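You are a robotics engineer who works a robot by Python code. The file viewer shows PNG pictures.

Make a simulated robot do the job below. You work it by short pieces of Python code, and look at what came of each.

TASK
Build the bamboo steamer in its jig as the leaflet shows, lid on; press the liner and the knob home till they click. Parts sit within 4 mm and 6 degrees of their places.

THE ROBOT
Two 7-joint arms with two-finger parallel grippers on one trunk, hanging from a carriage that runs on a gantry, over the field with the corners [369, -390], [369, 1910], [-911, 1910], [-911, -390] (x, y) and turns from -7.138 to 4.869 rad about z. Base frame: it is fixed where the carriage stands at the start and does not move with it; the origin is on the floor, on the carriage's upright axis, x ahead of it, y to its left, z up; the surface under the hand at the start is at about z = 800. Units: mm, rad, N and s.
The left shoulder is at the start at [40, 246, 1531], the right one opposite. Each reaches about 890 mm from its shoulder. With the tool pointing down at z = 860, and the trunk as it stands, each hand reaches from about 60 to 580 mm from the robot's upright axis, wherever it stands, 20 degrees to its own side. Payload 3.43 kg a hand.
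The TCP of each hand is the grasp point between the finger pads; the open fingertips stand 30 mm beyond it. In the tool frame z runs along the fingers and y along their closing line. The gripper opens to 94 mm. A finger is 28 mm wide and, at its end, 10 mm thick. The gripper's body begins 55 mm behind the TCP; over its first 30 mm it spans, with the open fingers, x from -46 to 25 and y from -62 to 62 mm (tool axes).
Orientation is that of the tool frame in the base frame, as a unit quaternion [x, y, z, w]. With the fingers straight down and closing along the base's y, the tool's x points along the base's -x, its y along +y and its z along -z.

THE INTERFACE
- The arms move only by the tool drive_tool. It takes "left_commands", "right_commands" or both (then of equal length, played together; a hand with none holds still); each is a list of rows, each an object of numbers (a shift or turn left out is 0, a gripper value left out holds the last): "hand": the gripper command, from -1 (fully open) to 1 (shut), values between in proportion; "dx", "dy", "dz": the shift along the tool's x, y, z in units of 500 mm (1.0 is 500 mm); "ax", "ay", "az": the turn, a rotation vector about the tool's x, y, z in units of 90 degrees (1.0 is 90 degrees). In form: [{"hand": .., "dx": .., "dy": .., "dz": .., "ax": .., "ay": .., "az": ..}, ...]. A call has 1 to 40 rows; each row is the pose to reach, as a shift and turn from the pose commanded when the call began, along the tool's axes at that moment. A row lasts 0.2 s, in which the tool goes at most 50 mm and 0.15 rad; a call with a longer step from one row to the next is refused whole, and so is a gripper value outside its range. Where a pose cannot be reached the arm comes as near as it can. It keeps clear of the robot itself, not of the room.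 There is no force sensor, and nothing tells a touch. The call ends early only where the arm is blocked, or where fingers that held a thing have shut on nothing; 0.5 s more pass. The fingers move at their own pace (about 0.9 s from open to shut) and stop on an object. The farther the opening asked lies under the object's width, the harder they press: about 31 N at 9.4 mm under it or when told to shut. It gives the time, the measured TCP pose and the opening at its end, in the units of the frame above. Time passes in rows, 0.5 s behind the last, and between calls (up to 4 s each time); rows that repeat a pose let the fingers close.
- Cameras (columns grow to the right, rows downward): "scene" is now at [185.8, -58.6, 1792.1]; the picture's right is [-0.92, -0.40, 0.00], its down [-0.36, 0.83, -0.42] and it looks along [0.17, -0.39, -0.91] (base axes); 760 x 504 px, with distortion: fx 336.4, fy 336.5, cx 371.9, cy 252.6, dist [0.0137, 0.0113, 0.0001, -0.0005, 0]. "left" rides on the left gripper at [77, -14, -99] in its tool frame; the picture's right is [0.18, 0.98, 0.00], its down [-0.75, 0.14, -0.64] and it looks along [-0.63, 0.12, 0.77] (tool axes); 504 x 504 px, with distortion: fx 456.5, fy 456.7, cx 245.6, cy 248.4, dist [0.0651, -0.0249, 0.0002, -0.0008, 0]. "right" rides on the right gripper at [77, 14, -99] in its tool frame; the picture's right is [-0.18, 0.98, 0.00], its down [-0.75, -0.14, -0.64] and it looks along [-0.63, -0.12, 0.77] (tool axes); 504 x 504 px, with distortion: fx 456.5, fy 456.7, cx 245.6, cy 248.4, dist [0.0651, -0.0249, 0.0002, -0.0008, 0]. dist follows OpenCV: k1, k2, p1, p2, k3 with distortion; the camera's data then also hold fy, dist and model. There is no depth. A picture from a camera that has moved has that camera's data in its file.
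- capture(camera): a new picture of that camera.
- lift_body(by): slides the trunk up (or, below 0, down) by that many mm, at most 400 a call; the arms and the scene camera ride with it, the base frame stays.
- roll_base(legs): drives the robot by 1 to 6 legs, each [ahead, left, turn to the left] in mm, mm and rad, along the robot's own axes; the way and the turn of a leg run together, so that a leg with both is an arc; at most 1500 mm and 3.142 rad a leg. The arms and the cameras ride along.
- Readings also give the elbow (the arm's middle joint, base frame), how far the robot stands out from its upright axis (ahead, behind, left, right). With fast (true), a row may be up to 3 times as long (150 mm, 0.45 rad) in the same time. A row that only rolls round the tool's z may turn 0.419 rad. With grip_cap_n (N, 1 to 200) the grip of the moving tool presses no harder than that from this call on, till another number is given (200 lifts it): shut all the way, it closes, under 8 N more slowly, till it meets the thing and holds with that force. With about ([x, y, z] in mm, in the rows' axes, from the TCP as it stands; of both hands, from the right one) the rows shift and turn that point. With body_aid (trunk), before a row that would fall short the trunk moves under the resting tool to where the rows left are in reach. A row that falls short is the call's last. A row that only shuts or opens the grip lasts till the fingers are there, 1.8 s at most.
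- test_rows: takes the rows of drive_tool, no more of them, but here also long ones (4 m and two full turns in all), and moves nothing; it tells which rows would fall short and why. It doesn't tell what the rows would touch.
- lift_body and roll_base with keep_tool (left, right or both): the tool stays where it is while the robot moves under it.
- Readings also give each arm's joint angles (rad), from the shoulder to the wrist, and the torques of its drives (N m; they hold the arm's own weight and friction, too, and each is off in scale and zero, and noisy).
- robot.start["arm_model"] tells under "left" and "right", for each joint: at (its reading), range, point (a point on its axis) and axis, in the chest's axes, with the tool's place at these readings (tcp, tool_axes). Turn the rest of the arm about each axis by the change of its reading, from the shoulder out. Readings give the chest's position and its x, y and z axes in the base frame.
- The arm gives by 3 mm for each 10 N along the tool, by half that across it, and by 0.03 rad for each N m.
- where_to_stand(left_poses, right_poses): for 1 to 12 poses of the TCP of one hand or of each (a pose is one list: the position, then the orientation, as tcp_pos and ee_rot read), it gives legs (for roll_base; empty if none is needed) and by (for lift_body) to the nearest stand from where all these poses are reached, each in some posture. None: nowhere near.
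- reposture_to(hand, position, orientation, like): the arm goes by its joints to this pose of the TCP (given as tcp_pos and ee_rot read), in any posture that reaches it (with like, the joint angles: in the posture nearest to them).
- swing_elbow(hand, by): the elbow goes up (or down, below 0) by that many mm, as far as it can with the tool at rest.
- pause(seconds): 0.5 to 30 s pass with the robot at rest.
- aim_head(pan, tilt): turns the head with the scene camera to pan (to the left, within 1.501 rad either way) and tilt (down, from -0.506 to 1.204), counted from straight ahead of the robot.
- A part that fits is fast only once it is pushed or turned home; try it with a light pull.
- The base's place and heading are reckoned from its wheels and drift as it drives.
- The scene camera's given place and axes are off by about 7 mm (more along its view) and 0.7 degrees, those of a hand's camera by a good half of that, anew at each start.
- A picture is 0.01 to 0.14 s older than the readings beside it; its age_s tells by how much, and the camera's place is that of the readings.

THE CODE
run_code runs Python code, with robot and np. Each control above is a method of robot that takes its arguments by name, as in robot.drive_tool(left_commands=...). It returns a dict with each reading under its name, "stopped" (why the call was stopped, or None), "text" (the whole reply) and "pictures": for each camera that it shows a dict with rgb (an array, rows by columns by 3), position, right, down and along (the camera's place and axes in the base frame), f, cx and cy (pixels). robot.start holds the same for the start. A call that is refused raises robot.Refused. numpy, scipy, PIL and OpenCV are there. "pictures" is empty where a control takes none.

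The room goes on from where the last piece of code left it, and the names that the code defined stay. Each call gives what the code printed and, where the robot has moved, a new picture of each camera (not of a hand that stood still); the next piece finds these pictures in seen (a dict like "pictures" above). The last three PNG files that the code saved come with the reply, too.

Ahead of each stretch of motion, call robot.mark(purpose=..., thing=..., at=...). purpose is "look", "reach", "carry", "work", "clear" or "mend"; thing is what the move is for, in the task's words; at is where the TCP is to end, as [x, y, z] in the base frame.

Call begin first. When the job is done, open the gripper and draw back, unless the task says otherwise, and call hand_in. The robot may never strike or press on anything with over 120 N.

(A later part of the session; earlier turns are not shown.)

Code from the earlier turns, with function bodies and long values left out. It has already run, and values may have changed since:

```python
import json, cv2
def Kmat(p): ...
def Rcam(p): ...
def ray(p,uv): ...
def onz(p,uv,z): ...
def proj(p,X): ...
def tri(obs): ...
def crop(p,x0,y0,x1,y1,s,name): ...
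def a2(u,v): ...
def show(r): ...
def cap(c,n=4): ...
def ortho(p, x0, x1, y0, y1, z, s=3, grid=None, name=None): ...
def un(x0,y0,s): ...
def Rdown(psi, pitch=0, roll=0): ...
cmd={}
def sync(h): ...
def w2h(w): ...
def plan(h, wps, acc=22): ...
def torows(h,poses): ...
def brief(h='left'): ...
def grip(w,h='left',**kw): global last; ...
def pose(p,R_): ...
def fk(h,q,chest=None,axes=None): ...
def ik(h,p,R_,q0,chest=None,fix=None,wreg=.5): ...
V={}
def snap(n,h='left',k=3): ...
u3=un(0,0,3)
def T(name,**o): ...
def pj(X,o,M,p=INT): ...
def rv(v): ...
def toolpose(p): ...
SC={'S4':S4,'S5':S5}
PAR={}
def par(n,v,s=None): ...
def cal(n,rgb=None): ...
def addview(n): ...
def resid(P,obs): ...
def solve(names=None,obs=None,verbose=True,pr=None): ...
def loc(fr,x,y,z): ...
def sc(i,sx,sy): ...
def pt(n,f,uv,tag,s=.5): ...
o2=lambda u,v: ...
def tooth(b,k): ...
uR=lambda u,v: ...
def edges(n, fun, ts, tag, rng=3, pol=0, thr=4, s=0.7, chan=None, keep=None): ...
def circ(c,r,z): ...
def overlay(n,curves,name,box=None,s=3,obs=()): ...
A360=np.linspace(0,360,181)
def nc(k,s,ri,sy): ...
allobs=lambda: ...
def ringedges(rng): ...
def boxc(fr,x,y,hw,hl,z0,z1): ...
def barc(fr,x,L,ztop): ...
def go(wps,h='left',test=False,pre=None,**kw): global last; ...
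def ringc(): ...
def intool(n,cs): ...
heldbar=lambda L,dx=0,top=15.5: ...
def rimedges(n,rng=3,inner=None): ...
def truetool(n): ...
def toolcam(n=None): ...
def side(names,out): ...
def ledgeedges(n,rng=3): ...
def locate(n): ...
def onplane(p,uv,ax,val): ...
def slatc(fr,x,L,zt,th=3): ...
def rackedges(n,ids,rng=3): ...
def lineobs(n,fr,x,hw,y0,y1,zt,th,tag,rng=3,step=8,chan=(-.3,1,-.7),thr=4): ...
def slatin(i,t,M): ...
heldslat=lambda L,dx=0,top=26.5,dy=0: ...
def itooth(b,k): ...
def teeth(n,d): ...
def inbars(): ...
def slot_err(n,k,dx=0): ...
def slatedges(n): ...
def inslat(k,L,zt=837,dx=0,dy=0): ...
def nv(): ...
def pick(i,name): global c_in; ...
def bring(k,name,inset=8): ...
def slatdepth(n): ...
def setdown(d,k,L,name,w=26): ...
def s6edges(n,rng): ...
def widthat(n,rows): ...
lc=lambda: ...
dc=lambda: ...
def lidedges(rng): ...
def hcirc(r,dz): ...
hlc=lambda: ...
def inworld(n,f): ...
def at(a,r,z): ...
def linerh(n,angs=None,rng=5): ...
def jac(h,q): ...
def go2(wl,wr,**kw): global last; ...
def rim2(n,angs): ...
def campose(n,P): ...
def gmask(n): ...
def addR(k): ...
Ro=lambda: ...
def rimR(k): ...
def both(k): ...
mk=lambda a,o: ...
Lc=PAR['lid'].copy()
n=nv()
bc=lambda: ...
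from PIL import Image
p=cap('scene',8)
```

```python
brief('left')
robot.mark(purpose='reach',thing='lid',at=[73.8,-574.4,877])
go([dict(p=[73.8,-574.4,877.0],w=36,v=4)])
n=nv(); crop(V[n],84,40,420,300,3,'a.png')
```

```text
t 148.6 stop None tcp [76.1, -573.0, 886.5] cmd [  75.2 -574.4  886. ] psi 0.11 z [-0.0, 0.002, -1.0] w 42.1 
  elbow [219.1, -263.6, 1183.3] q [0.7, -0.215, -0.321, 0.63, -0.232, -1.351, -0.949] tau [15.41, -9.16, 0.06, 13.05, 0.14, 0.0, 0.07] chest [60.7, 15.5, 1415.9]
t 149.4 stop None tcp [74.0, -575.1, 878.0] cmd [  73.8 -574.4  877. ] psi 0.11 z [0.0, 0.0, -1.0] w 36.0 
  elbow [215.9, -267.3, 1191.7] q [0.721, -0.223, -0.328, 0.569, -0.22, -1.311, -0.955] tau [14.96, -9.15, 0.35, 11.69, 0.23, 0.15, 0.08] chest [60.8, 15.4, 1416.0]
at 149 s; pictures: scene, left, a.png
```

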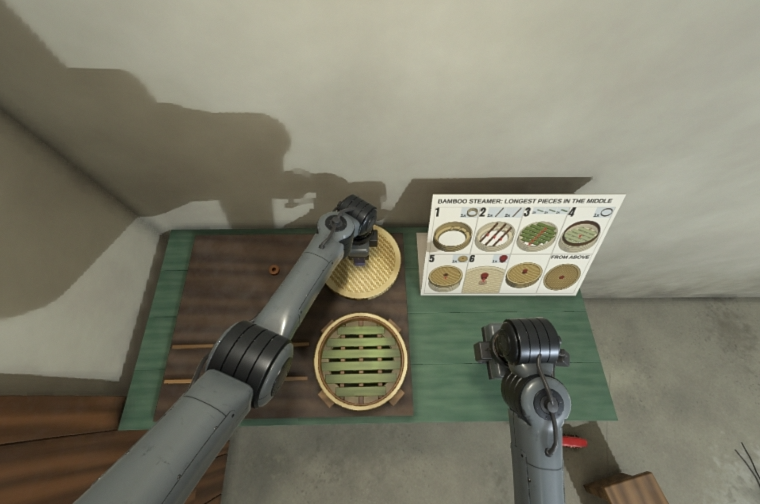

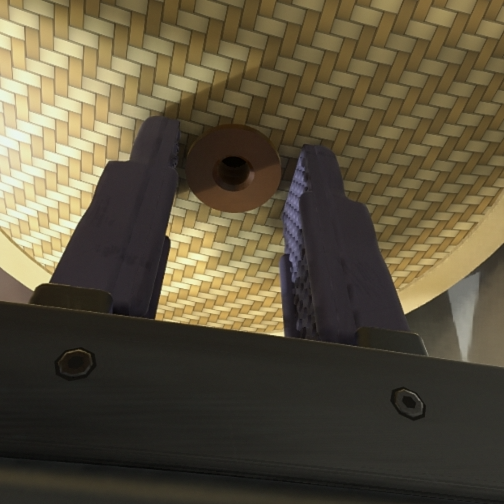

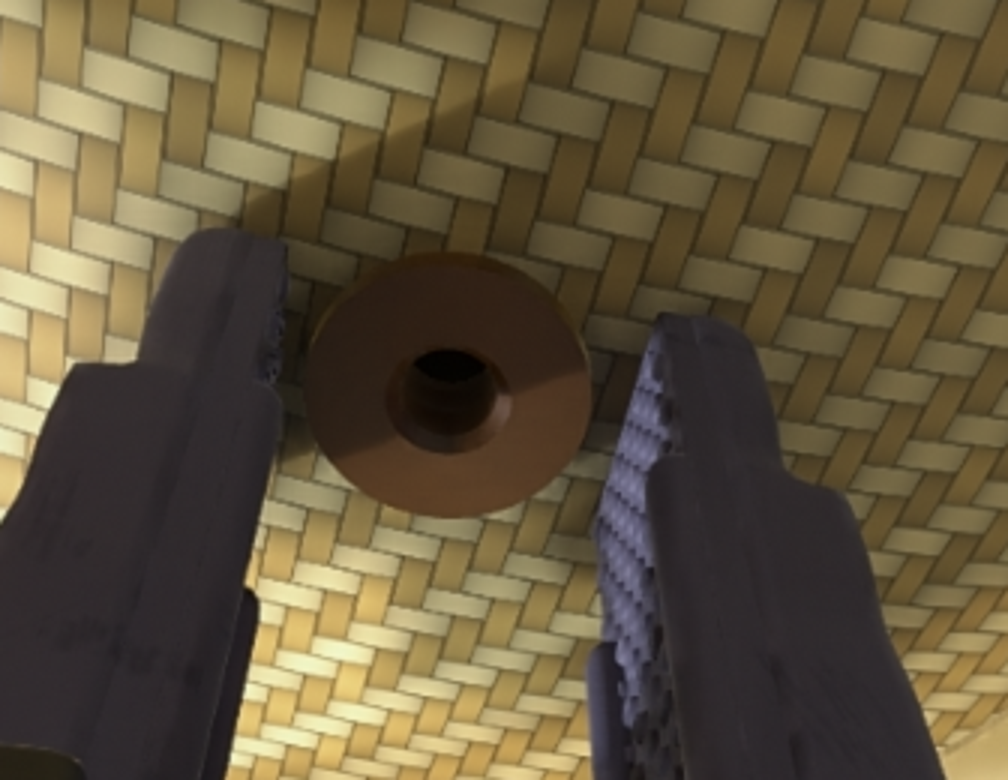

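```python
robot.mark(purpose='reach',thing='lid',at=[73.8,-574.4,877])
grip(0,'left')
n=nv(); crop(V[n],84,40,420,300,3,'a.png')
```

```text
t 150.3 stop None tcp [73.7, -575.3, 878.4] cmd [  73.8 -574.4  877. ] psi 0.11 z [0.0, 0.0, -1.0] w 28.9 
  elbow [215.9, -267.3, 1191.7] q [0.721, -0.223, -0.326, 0.571, -0.22, -1.311, -0.955] tau [13.88, -6.25, 0.62, 11.73, 0.3, 0.15, 0.09] chest [60.6, 15.4, 1416.0]
at 150 s; pictures: scene, left, a.png
```

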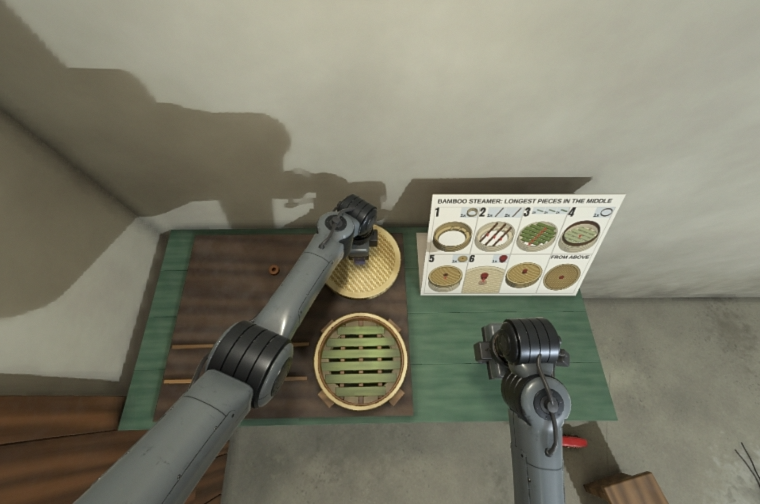

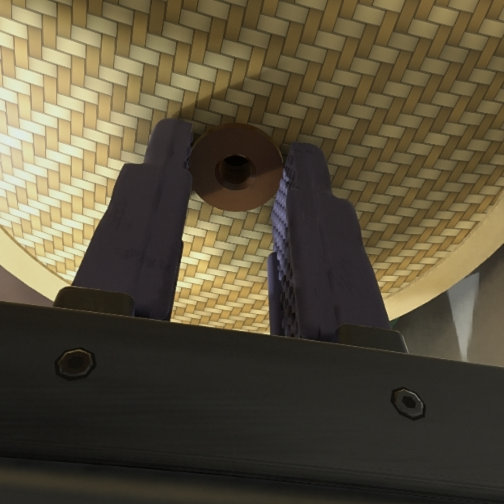

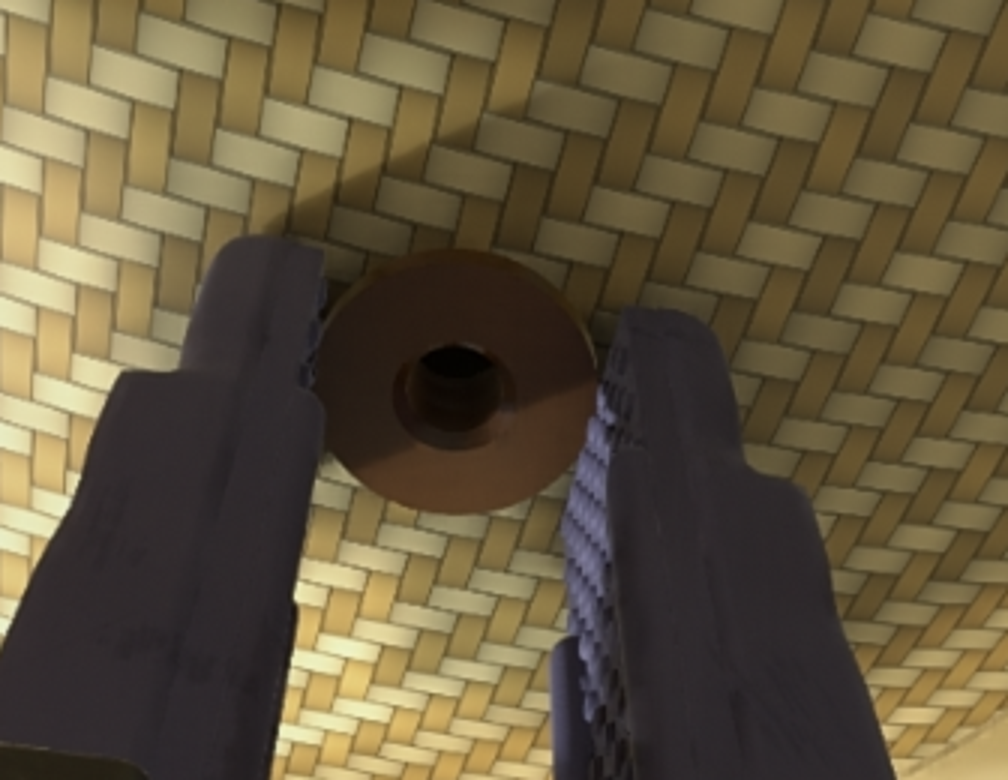

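```python
n0=n
robot.mark(purpose='carry',thing='lid',at=[70.8,-305.5,924])
go([dict(p=[73.8,-574.4,886.0],v=4)])
n=nv(); crop(V[n],84,40,420,300,3,'a.png')
def flow(a,b,mask=None):
    ga,gb=[cv2.cvtColor(V[k]['rgb'],cv2.COLOR_RGB2GRAY) for k in (a,b)]
    def nm(g):
        g=np.log(g.astype(np.float32)+5);g=g-cv2.GaussianBlur(g,(0,0),8);return np.clip(128+g*300,0,255).astype(np.uint8)
    pts=np.array([[60,40],[160,30],[330,40],[450,60],[40,150],[420,170],[400,240],[230,250],[230,300],[236,168]],np.float32)[:,None]
    q,st,e=cv2.calcOpticalFlowPyrLK(nm(ga),nm(gb),pts,None,winSize=(31,31),maxLevel=1)
    print(np.round((q-pts)[:,0],2).tolist())
flow(n0,n)
```

```text
t 151.2 stop None tcp [74.1, -574.9, 885.2] cmd [  73.8 -574.4  886. ] psi 0.00 z [0.0, -0.002, -1.0] w 28.9 
  elbow [218.5, -263.7, 1184.5] q [0.703, -0.218, -0.325, 0.625, -0.232, -1.349, -0.946] tau [15.27, -9.08, 1.44, 12.04, 0.06, 0.0, 0.09] chest [60.7, 15.4, 1415.9]
[[0.4699999988079071, 0.03999999910593033], [0.3199999928474426, 0.03999999910593033], [0.3400000035762787, 0.10999999940395355], [0.28999999165534973, 0.11999999731779099], [0.25999999046325684, -0.12999999523162842], [0.23999999463558197, 0.07000000029802322], [0.15000000596046448, 0.019999999552965164], [0.27000001072883606, -0.03999999910593033], [0.17000000178813934, -0.10000000149011612], [0.27000001072883606, 0.019999999552965164]]
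at 151 s; pictures: scene, left, a.png
```

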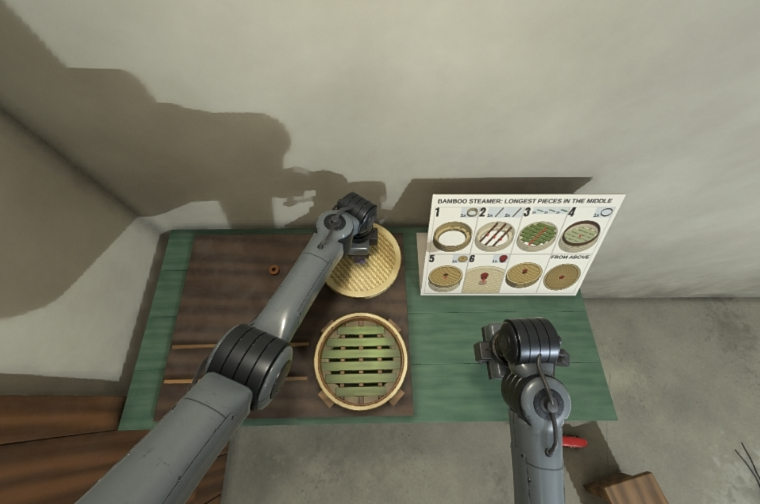

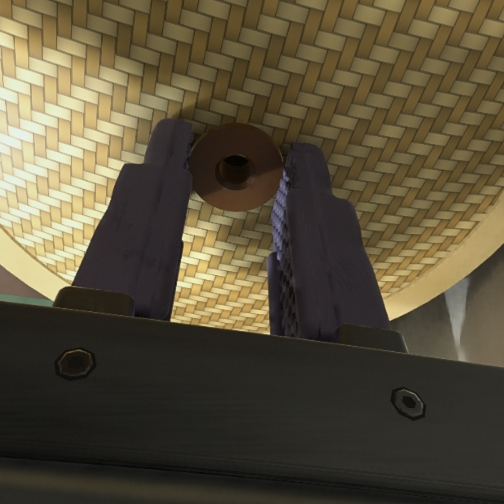

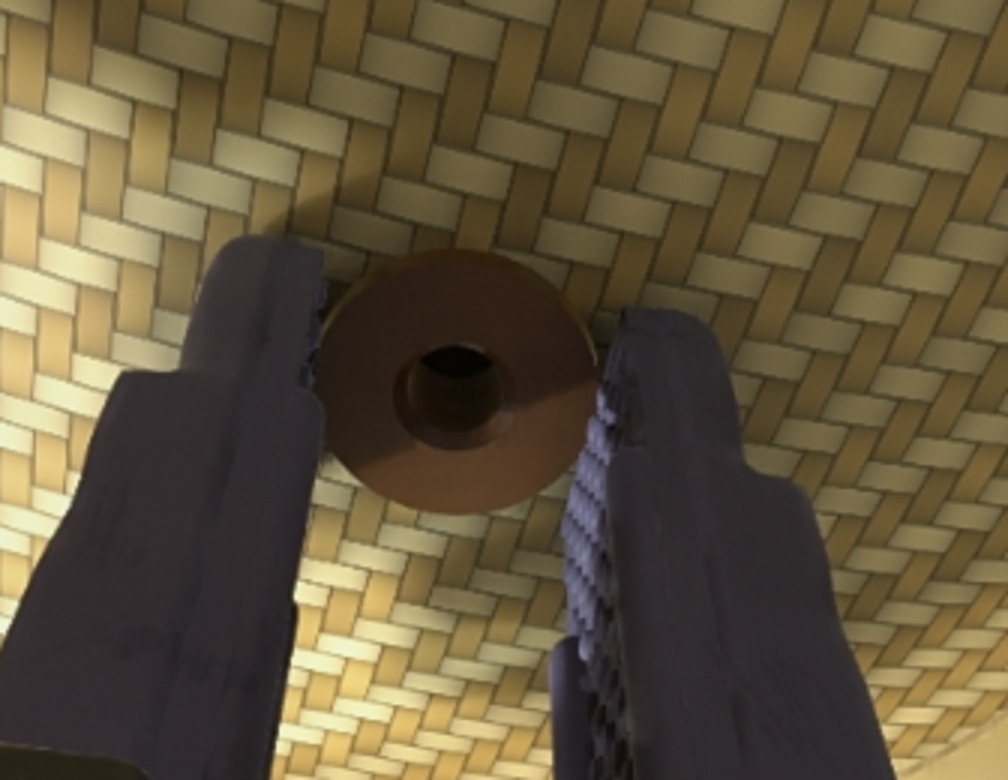

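```python
crop(V['L1'],0,0,504,504,3,'a.png')
p=cap('scene',8)
crop(p,300,215,420,420,6,'b.png')
print(list(SC.keys()))
go([dict(p=[73.8,-574.4,955],v=25,r=35),dict(p=[70.8,-305.5,951],v=35)],test=True)
```

```text
['S4', 'S5', 'S7', 'S8', 'S9', 'S10', 'S11']
12 every row is in reach
at 151 s; pictures: scene, a.png, b.png
```

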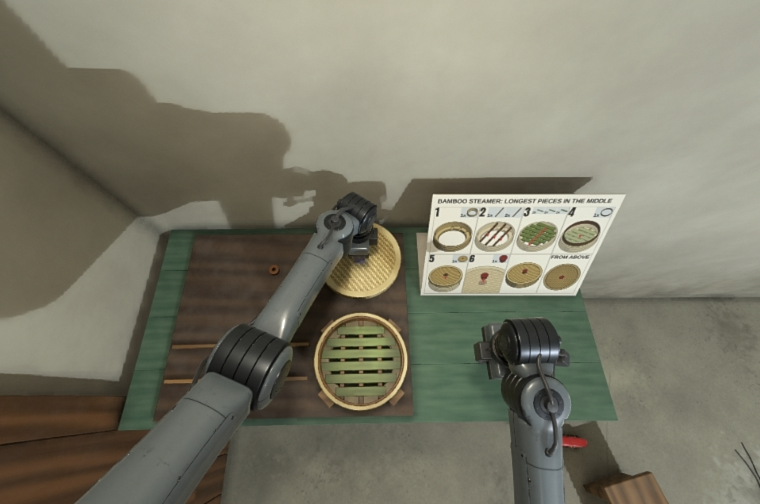

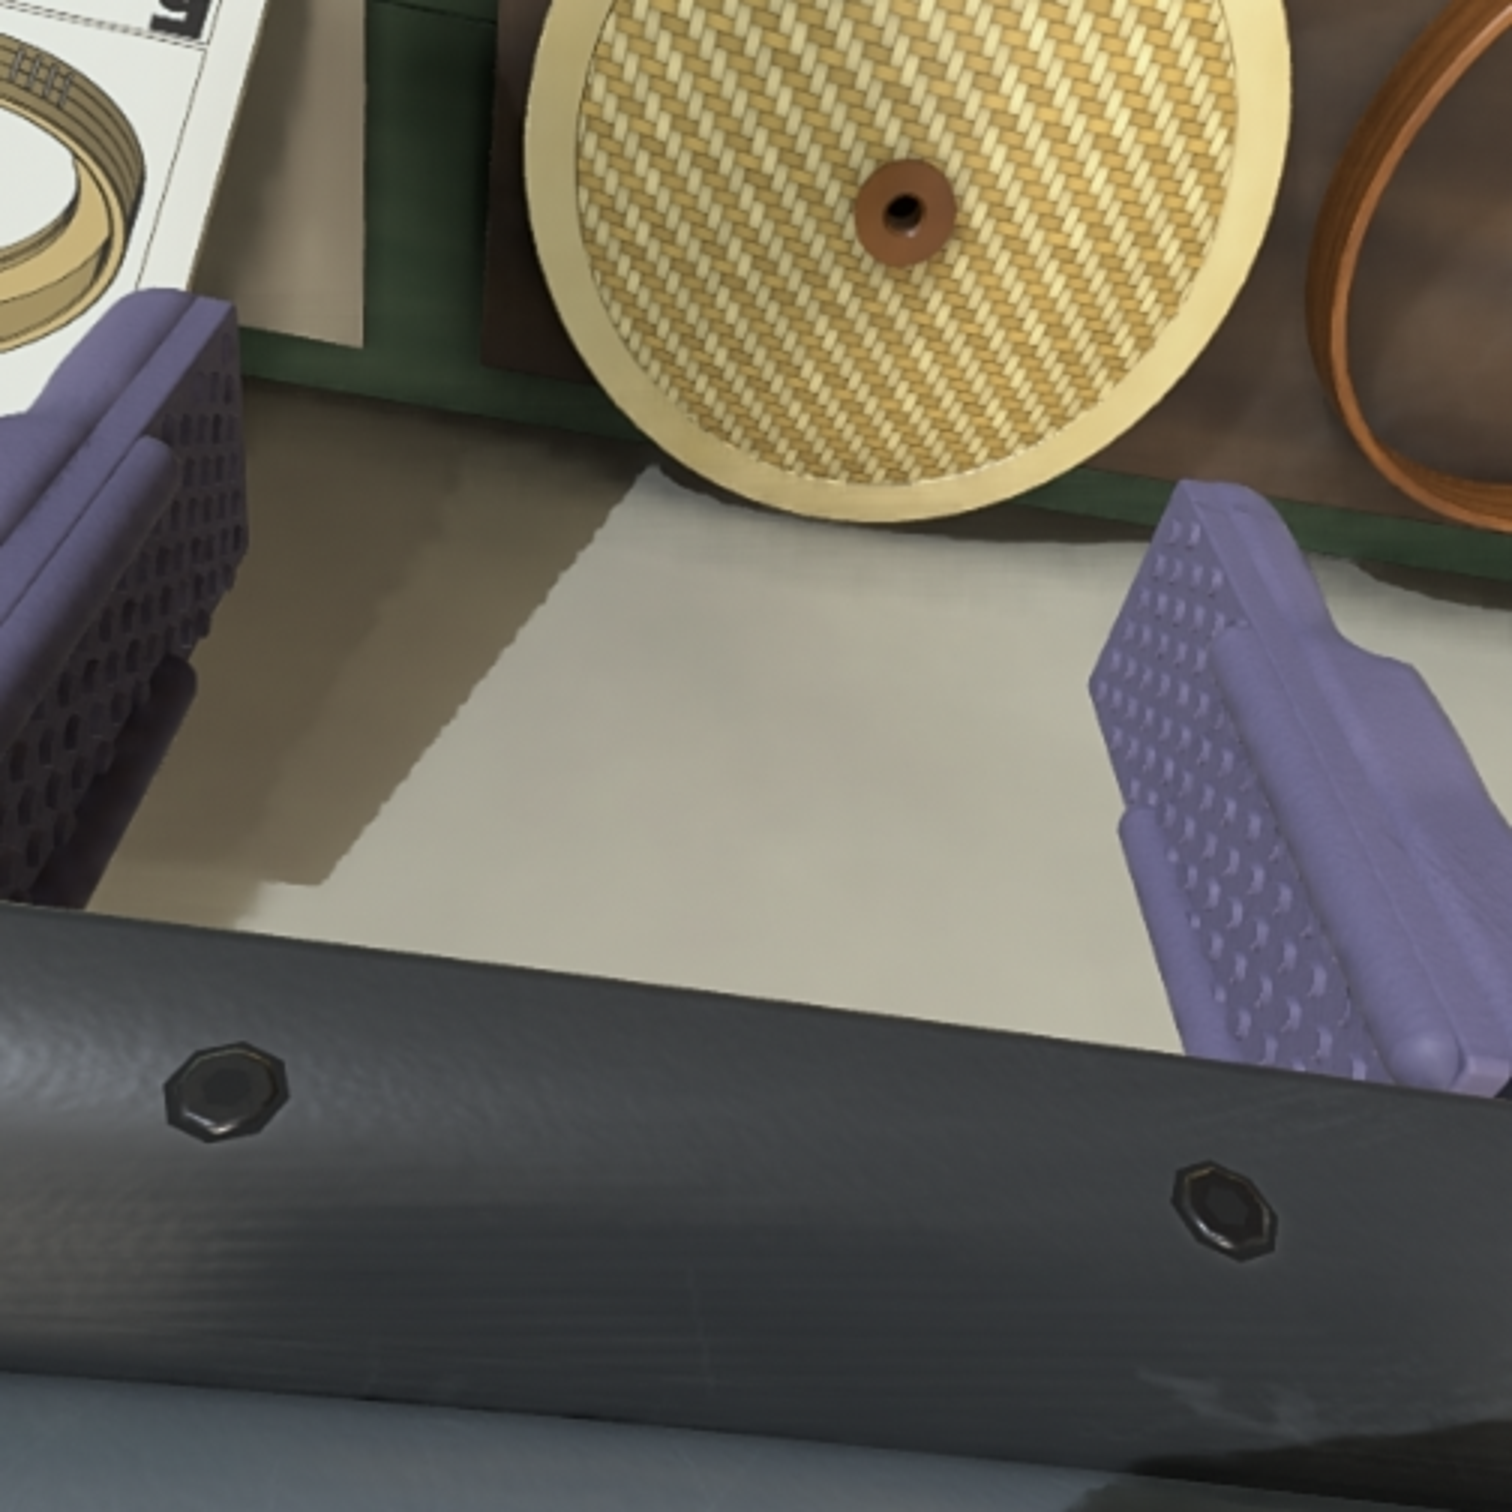

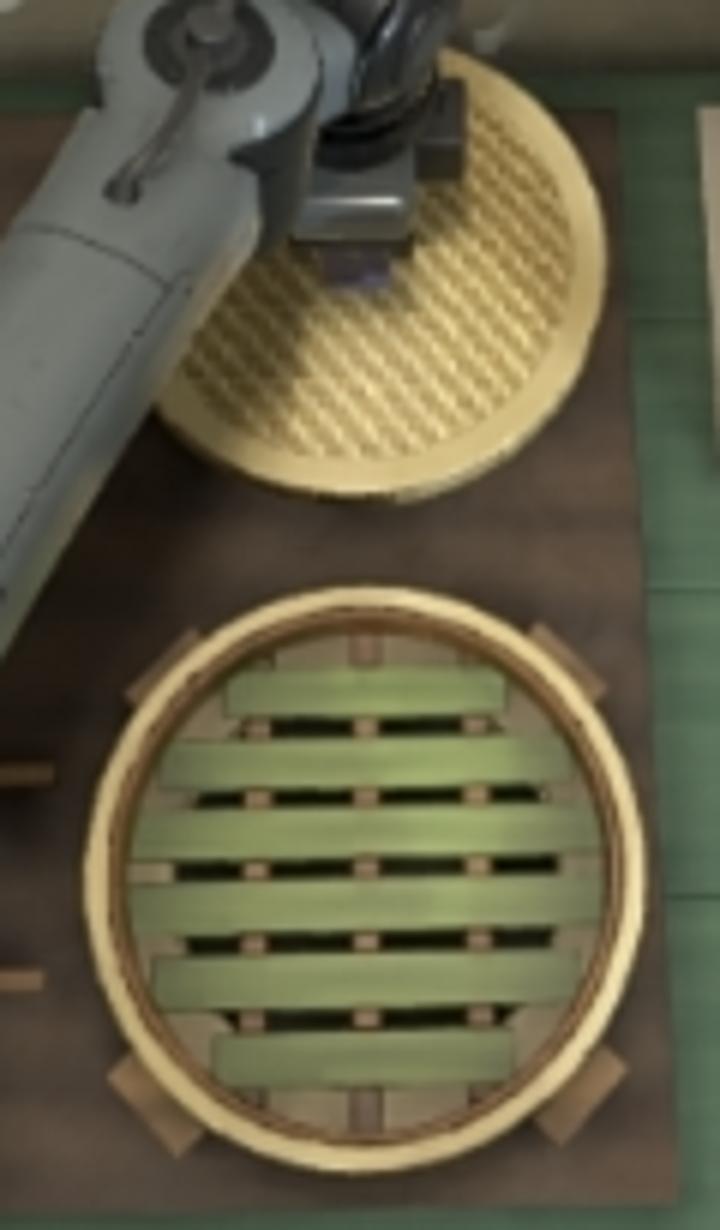

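```python
def unwrap(n,c,R,z0,z1,a0=0,a1=360,s=4):
    C=cal(n);a=np.radians(np.arange(a0*s,a1*s)/s);z=np.arange(z1,z0,-0.5)
    P=np.stack(np.broadcast_arrays(c[0]+R*np.cos(a)[None],c[1]+R*np.sin(a)[None],z[:,None]),-1)
    uv=pj(P.reshape(-1,3),*campose(n,PAR)).reshape(len(z),len(a),2).astype(np.float32)
    im=cv2.remap(C['rgb'],uv[...,0],uv[...,1],cv2.INTER_CUBIC)
    d=C['position']-P;vis=(d[...,0]*np.cos(a)+d[...,1]*np.sin(a))/np.linalg.norm(d,axis=-1)
    dep=-d@C['along'];ok=(vis>0.08)&(dep>0.6*np.linalg.norm(d,axis=-1))
    im[~ok]=0
    return im,(im.sum(-1)>0)[:, 60*s:180*s].mean()
sc=[(unwrap(k,PAR['ring'],108,810,870)[1],k) for k in list(V)+list(SC) if 'v_'+k in PAR];sc.sort(reverse=True);print(sc[:8])
sl=[(unwrap(k,PAR['lid'],113.5,810,832)[1],k) for k in list(V)[:-3]+list(SC) if 'v_'+k in PAR];sl.sort(reverse=True);print(sl[:12])
im=np.vstack([unwrap(k,PAR['ring'],108,810,872)[0] for _,k in sc[:7]]+[unwrap(k,PAR['lid'],113.5,808,834)[0] for _,k in sl[:12]])
for a in range(0,360,30): cv2.putText(im,str(a),(a*4,12),0,.45,(255,0,255));im[:,a*4]=(255,0,255)
Image.fromarray(im).save('a.png')
```

```text
[(np.float64(0.5535243055555555), 'R2'), (np.float64(0.38925347222222223), 'R3'), (np.float64(0.38602430555555556), 'R4'), (np.float64(0.38473958333333336), 'R5'), (np.float64(0.3815277777777778), 'R6'), (np.float64(0.37817708333333333), 'R9'), (np.float64(0.37722222222222224), 'R8'), (np.float64(0.37590277777777775), 'R7')]
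[(np.float64(0.8820549242424243), 'l'), (np.float64(0.88125), 'k'), (np.float64(0.81875), 'h'), (np.float64(0.8162405303030303), 'g'), (np.float64(0.813873106060606), 'b'), (np.float64(0.7959753787878788), 'i'), (np.float64(0.7897253787878787), 'i2'), (np.float64(0.7767045454545455), 'S8'), (np.float64(0.7766571969696969), 'S9'), (np.float64(0.7766098484848485), 'S5'), (np.float64(0.7766098484848485), 'S11'), (np.float64(0.7766098484848485), 'S10')]
at 151 s; pictures: a.png
```

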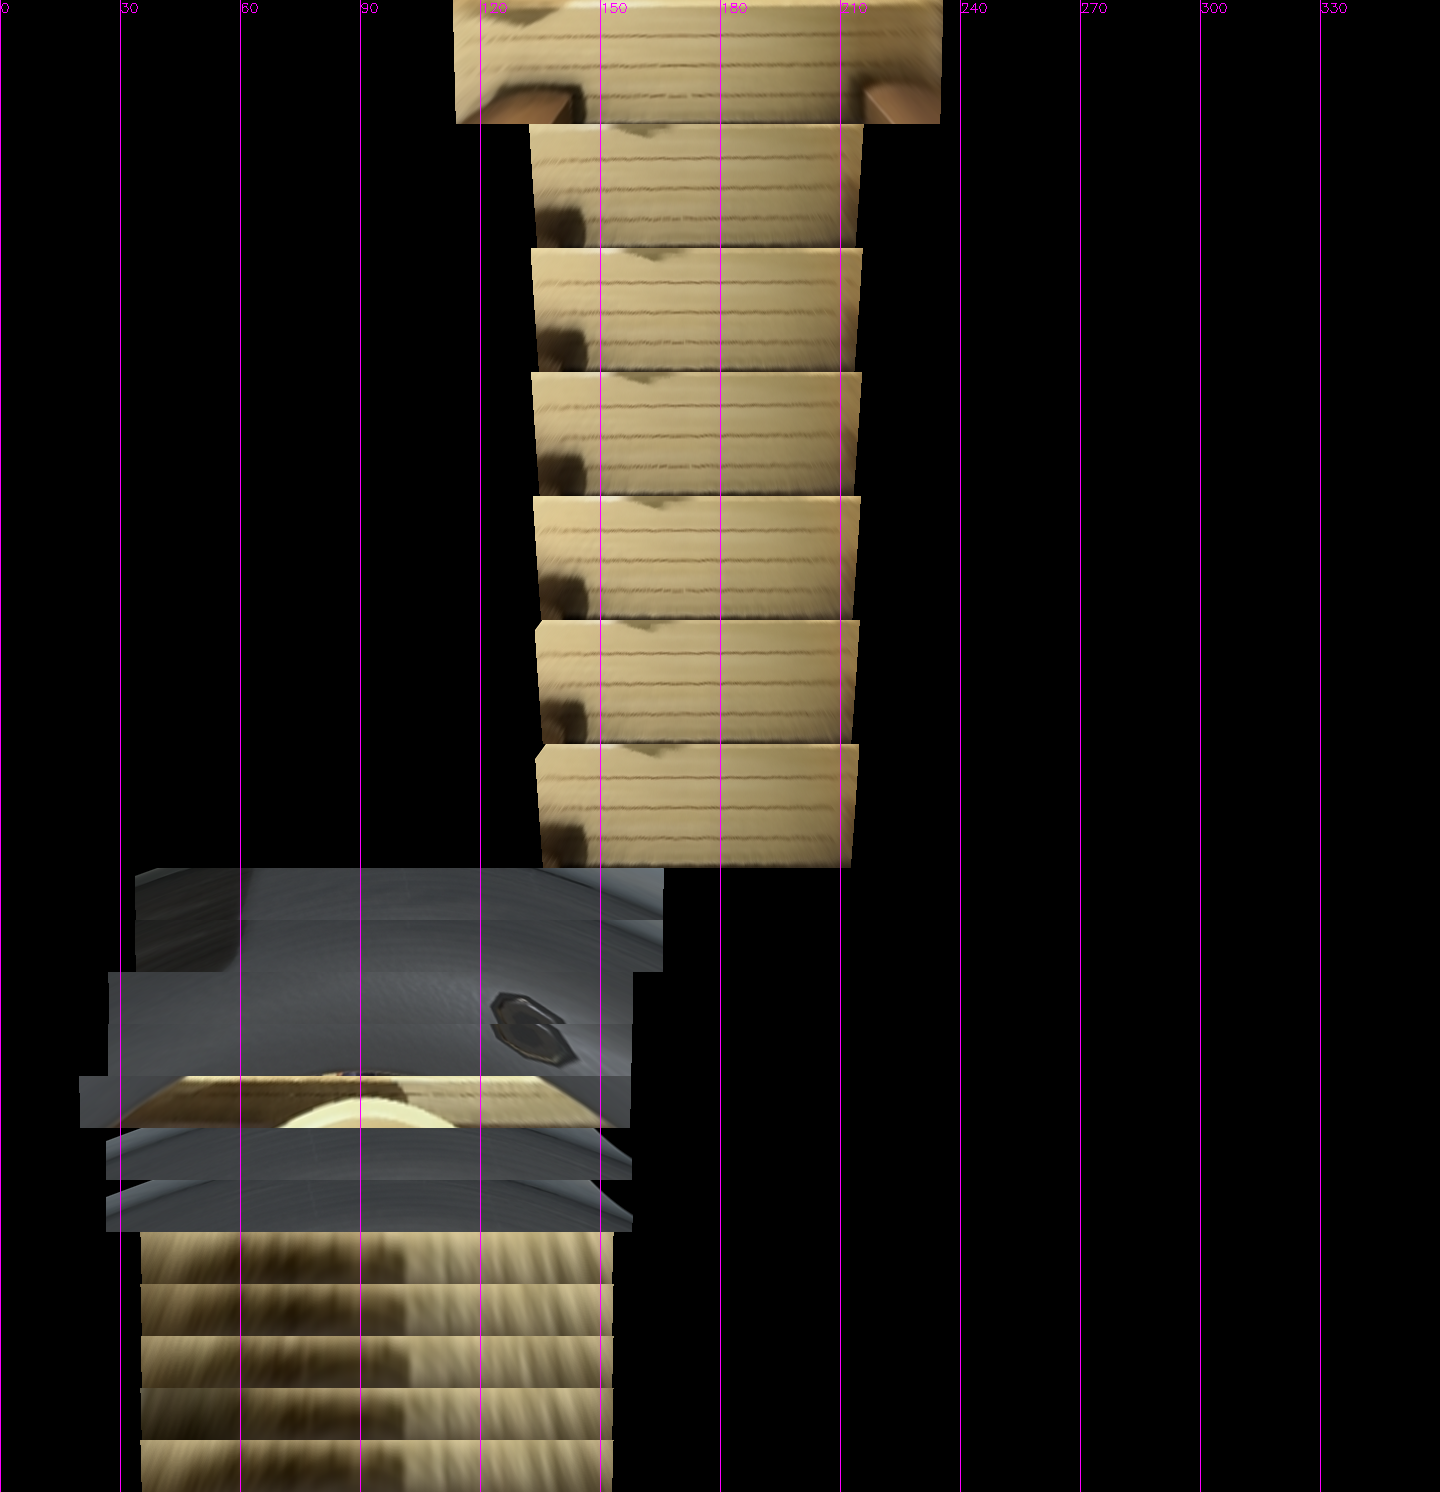

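```python
n1=n
robot.mark(purpose='carry',thing='lid',at=[70.8,-305.5,924])
go([dict(p=[73.8,-570,958],v=22,r=45),dict(p=[70.8,-330,956],v=32,r=25),dict(p=[70.8,-305.5,948],v=14)])
n=nv(); crop(V[n],0,0,504,360,3,'a.png'); flow(n1,n)
SC['S12']=cap('scene',8);addview('S12');crop(SC['S12'],290,290,440,440,6,'b.png')
snap('R10',h='right');addR('R10');crop(V['R10'],0,0,504,360,3,'c.png')
```

```text
t 154.8 stop None tcp [71.5, -303.9, 947.8] cmd [  70.8 -305.5  948. ] psi 0.00 z [0.0, -0.002, -1.0] w 28.9 
  elbow [295.5, -26.9, 1074.0] q [-0.077, 0.03, -0.653, 1.913, -0.084, -1.833, -0.824] tau [4.66, -9.05, -0.23, 13.64, 0.06, 0.09, 0.1] chest [59.7, 15.6, 1415.0]
[[0.029999999329447746, -0.07000000029802322], [0.03999999910593033, -0.029999999329447746], [0.029999999329447746, 0.009999999776482582], [0.009999999776482582, 0.019999999552965164], [0.07000000029802322, -0.4699999988079071], [-0.029999999329447746, 0.009999999776482582], [-0.019999999552965164, -0.05000000074505806], [-0.09000000357627869, -0.07999999821186066], [-0.009999999776482582, -0.07000000029802322], [0.6200000047683716, -0.8199999928474426]]
at 155 s; pictures: scene, left, a.png, b.png, c.png
```

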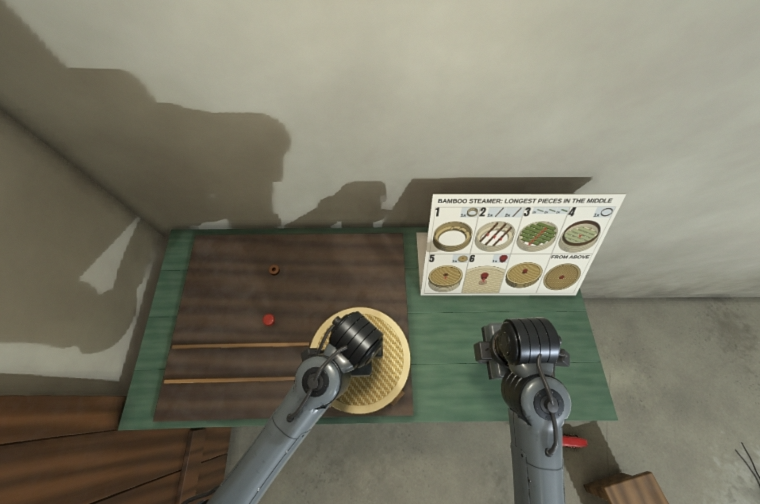

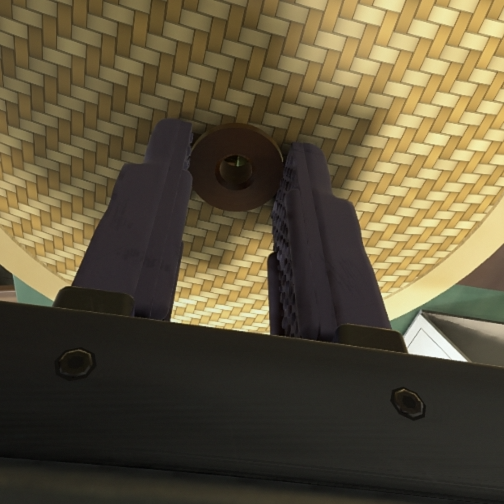

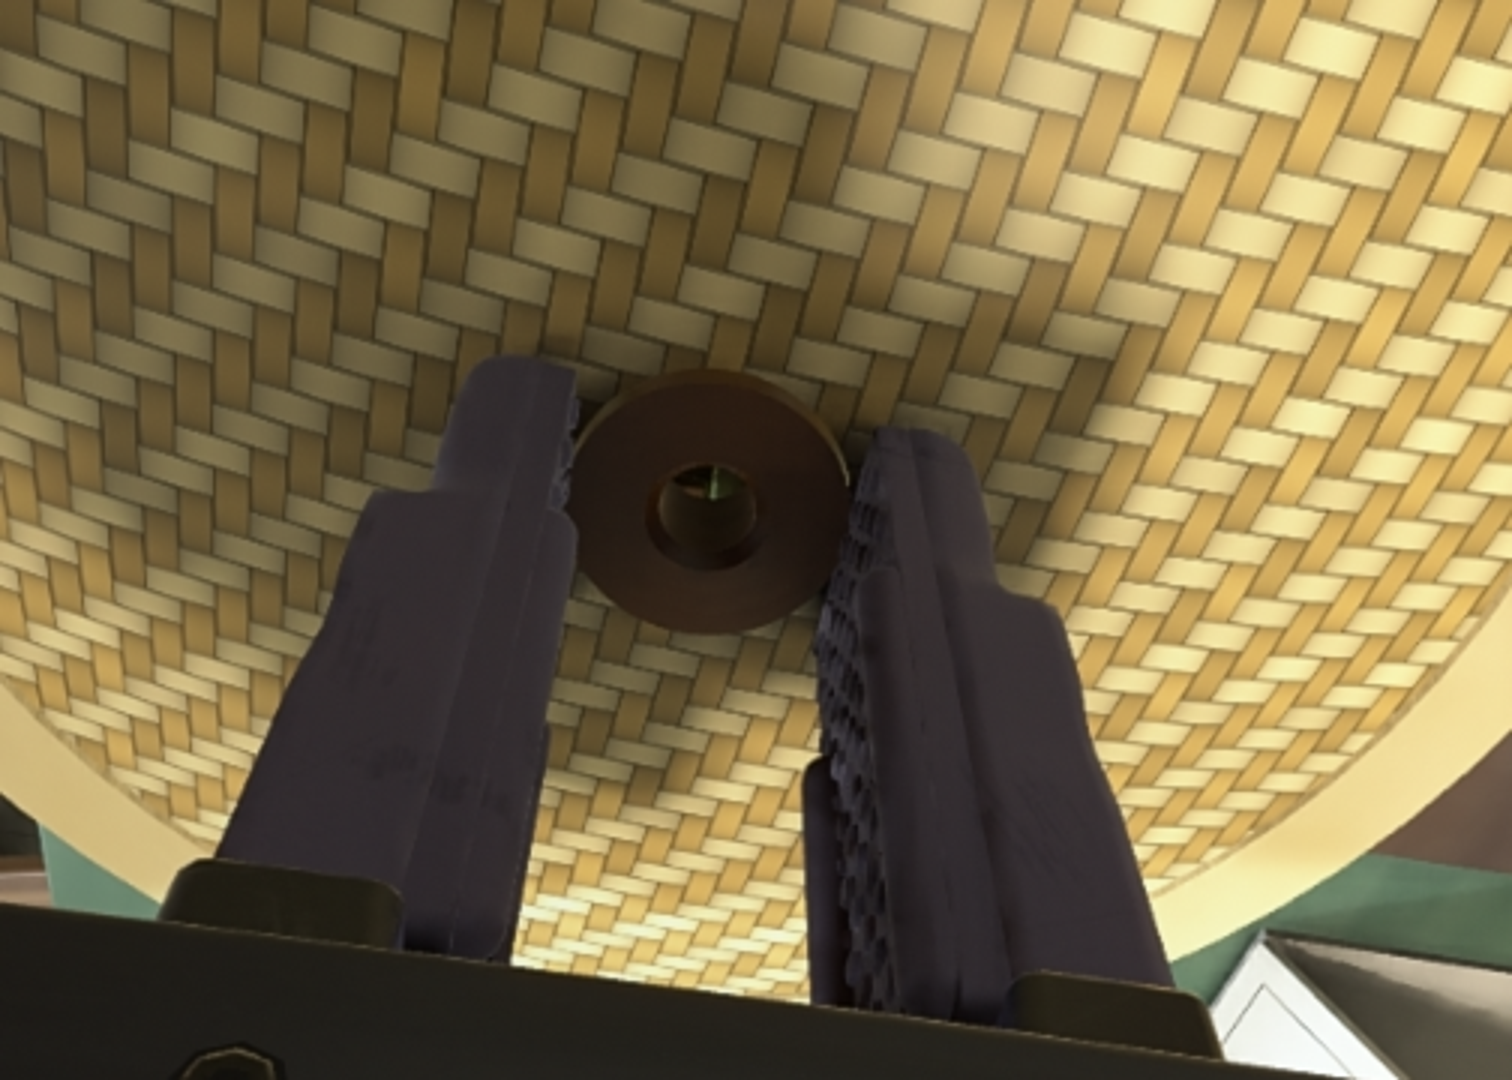

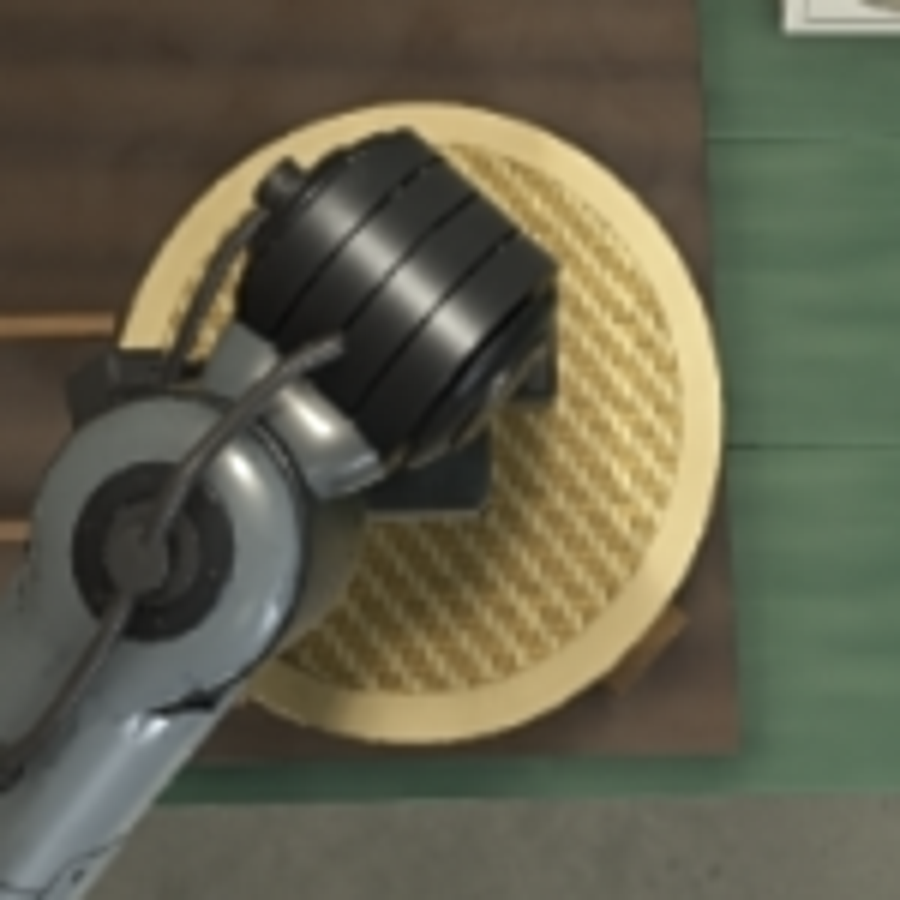

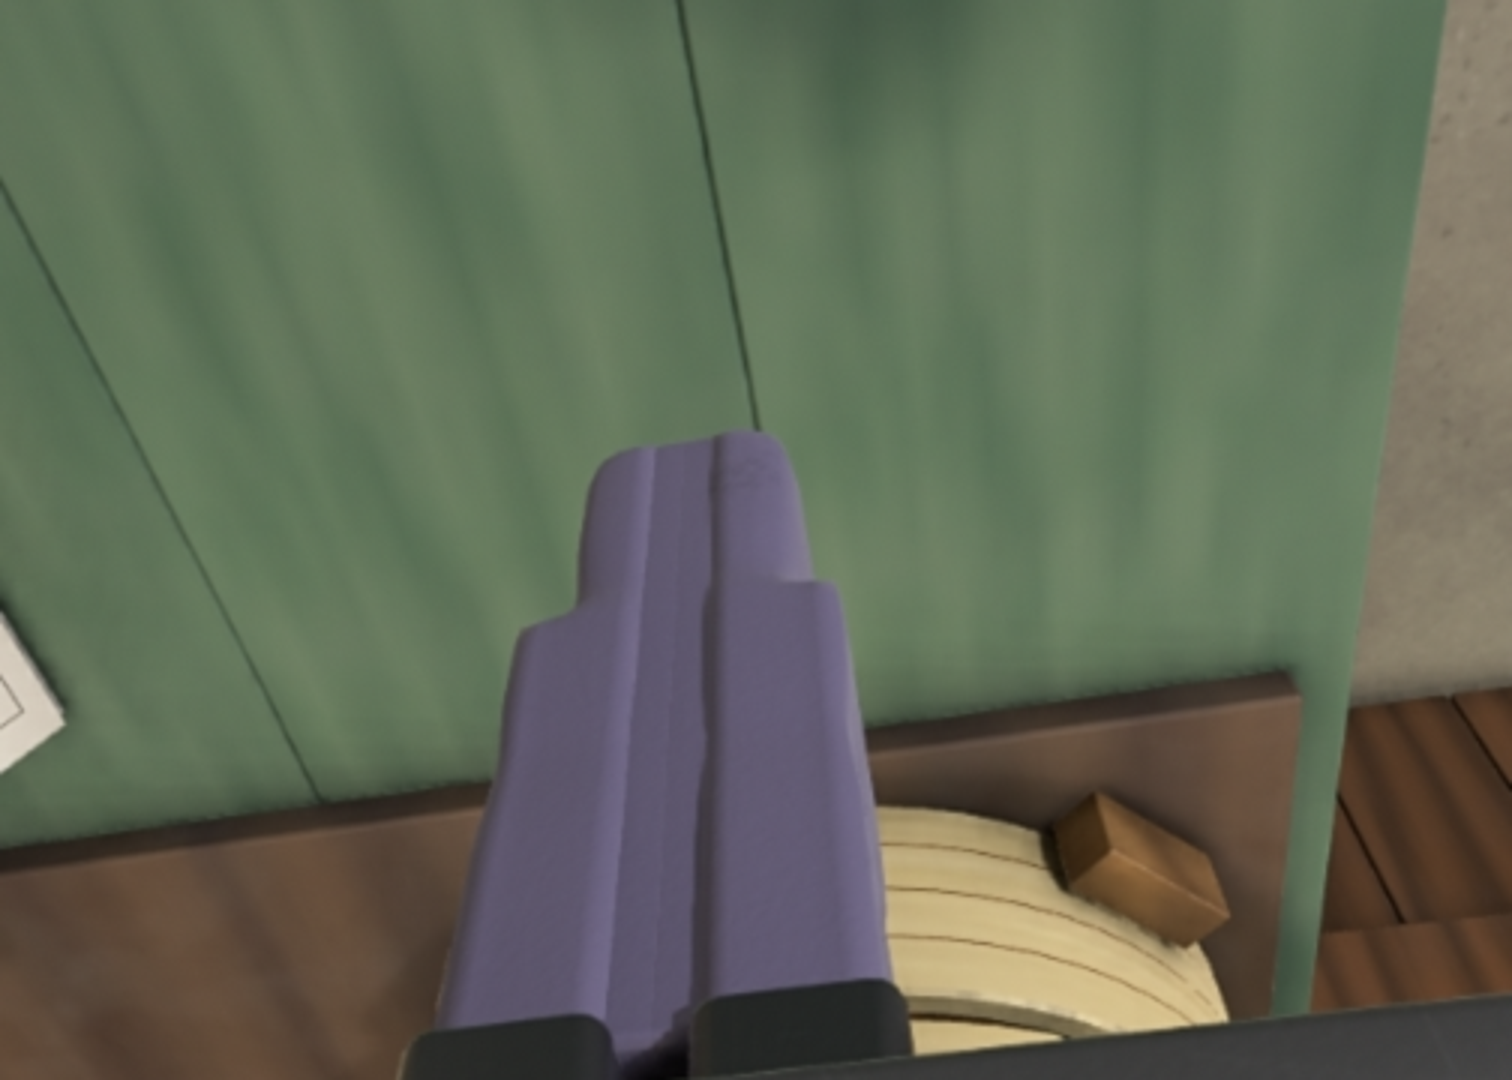

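```python
from scipy.optimize import least_squares
from scipy.ndimage import map_coordinates, gaussian_filter1d
def radial(n,c,R,z,angs,span=4,sign=-1,ch=None):
    C=campose(n,PAR);rgb=(SC.get(n) or V[n])['rgb'].astype(float);g=rgb.mean(-1) if ch is None else rgb@np.array(ch,float)
    out=[]
    for a in np.radians(angs):
        r=np.arange(R-span,R+span,.05);P=np.c_[c[0]+r*np.cos(a),c[1]+r*np.sin(a),np.full_like(r,z)]
        uv=pj(P,*C);v=map_coordinates(g,[uv[:,1],uv[:,0]],order=3);d=sign*gaussian_filter1d(v,10,order=1);i=d.argmax()
        out.append(np.r_[P[i,:2],d[i]*20,np.degrees(a)])
    return np.array(out)
def cfit(P,R=None):
    f=lambda x:np.hypot(P[:,0]-x[0],P[:,1]-x[1])-(x[2] if R is None else R)
    x0=np.linalg.lstsq(np.c_[2*P[:,:2],np.ones(len(P))],(P[:,:2]**2).sum(1),rcond=None)[0];x0[2]=np.sqrt(x0[2]+x0[0]**2+x0[1]**2)
    s=least_squares(f,x0,loss='cauchy',f_scale=.3);return np.round(s.x,2).tolist(),round(float(np.median(abs(s.fun))),2)
print('hoop S11',cfit(radial('S11',PAR['ring'],108,870,np.arange(62,345,2))))
print('hoop S10',cfit(radial('S10',PAR['ring'],108,870,np.arange(62,345,2))))
print('lid S12',cfit(radial('S12',PAR['ring'],113.5,901.3,np.arange(62,340,2),span=6)))
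print('lid S12 near',cfit(radial('S12',PAR['ring'],113.5,901.3,np.arange(160,340,2),span=6),113.5))
tc=toolcam(n)
print('boss in tool',onplane(tc,np.array([u3(703,516)]),np.array([0,0,1.]),np.array([0,0,29.5])) if False else onz(tc,np.array([u3(703,516)]),29.5))
for k in ('S11','S12'): print(k,cal(k)['position'],cal(k)['along'])
ga,gb=[cv2.cvtColor(SC[k]['rgb'],cv2.COLOR_RGB2GRAY) for k in ('S11','S12')]
pts=np.array([[412,415],[274,270],[422,294],[616,419],[166,381],[404,234]],np.float32)[:,None]
q,st,e=cv2.calcOpticalFlowPyrLK(ga,gb,pts,None,winSize=(13,13),maxLevel=1)
print(np.round(onz(cal('S12'),q[:,0],810)-onz(cal('S11'),pts[:,0],810),2).tolist())
```

```text
hoop S11 ([71.37, -305.69, 107.55], 0.16)
hoop S10 ([71.48, -306.21, 107.6], 0.19)
lid S12 ([73.89, -305.17, 113.45], 0.14)
lid S12 near ([73.96, -305.11, 113.38], 0.15)
boss in tool [ 0.3 -0.2 29.5]
S11 [  49.2 -212.6 1682.5] [-0.  -0.4 -0.9]
S12 [  49.3 -212.6 1682.2] [-0.  -0.4 -0.9]
[[-0.05, -0.18, 0.0], [-155.22, 8.91, 0.0], [0.05, 0.01, 0.0], [0.0, -0.17, 0.0], [0.19, -0.15, 0.0], [243.18, 25.87, 0.0]]
at 155 s; pictures: none, as the robot has not moved
```

```python
n2=n
robot.mark(purpose='carry',thing='lid',at=[69.0,-306.2,924])
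go([dict(p=[69.0,-306.2,943],v=5,r=2),dict(p=[69.0,-306.2,936],v=4)])
n=nv(); flow(n2,n)
SC['S13']=cap('scene',8);addview('S13')
print('lid S13',cfit(radial('S13',PAR['ring'],113.5,889.3,np.arange(62,340,2),span=6)))
snap('R11',h='right');addR('R11');crop(V['R11'],280,250,440,360,6,'c.png')
```

```text
t 155.6 stop None tcp [71.3, -306.4, 935.5] cmd [  69.  -306.2  936. ] psi 0.00 z [0.0, 0.0, -1.0] w 28.9 
  elbow [297.6, -26.4, 1076.0] q [-0.073, 0.031, -0.654, 1.876, -0.084, -1.799, -0.82] tau [4.76, -7.88, -0.28, 13.77, 0.03, 0.06, 0.01] chest [59.6, 15.6, 1415.0]
[[-0.019999999552965164, -0.009999999776482582], [-0.0, 0.009999999776482582], [-0.019999999552965164, -0.009999999776482582], [-0.029999999329447746, 0.009999999776482582], [-0.019999999552965164, -0.0], [-0.019999999552965164, -0.0], [-0.009999999776482582, -0.009999999776482582], [0.0, 0.009999999776482582], [-0.019999999552965164, -0.0], [-0.7900000214576721, 0.4000000059604645]]
lid S13 ([71.96, -306.57, 113.36], 0.17)
at 156 s; pictures: scene, left, c.png
```

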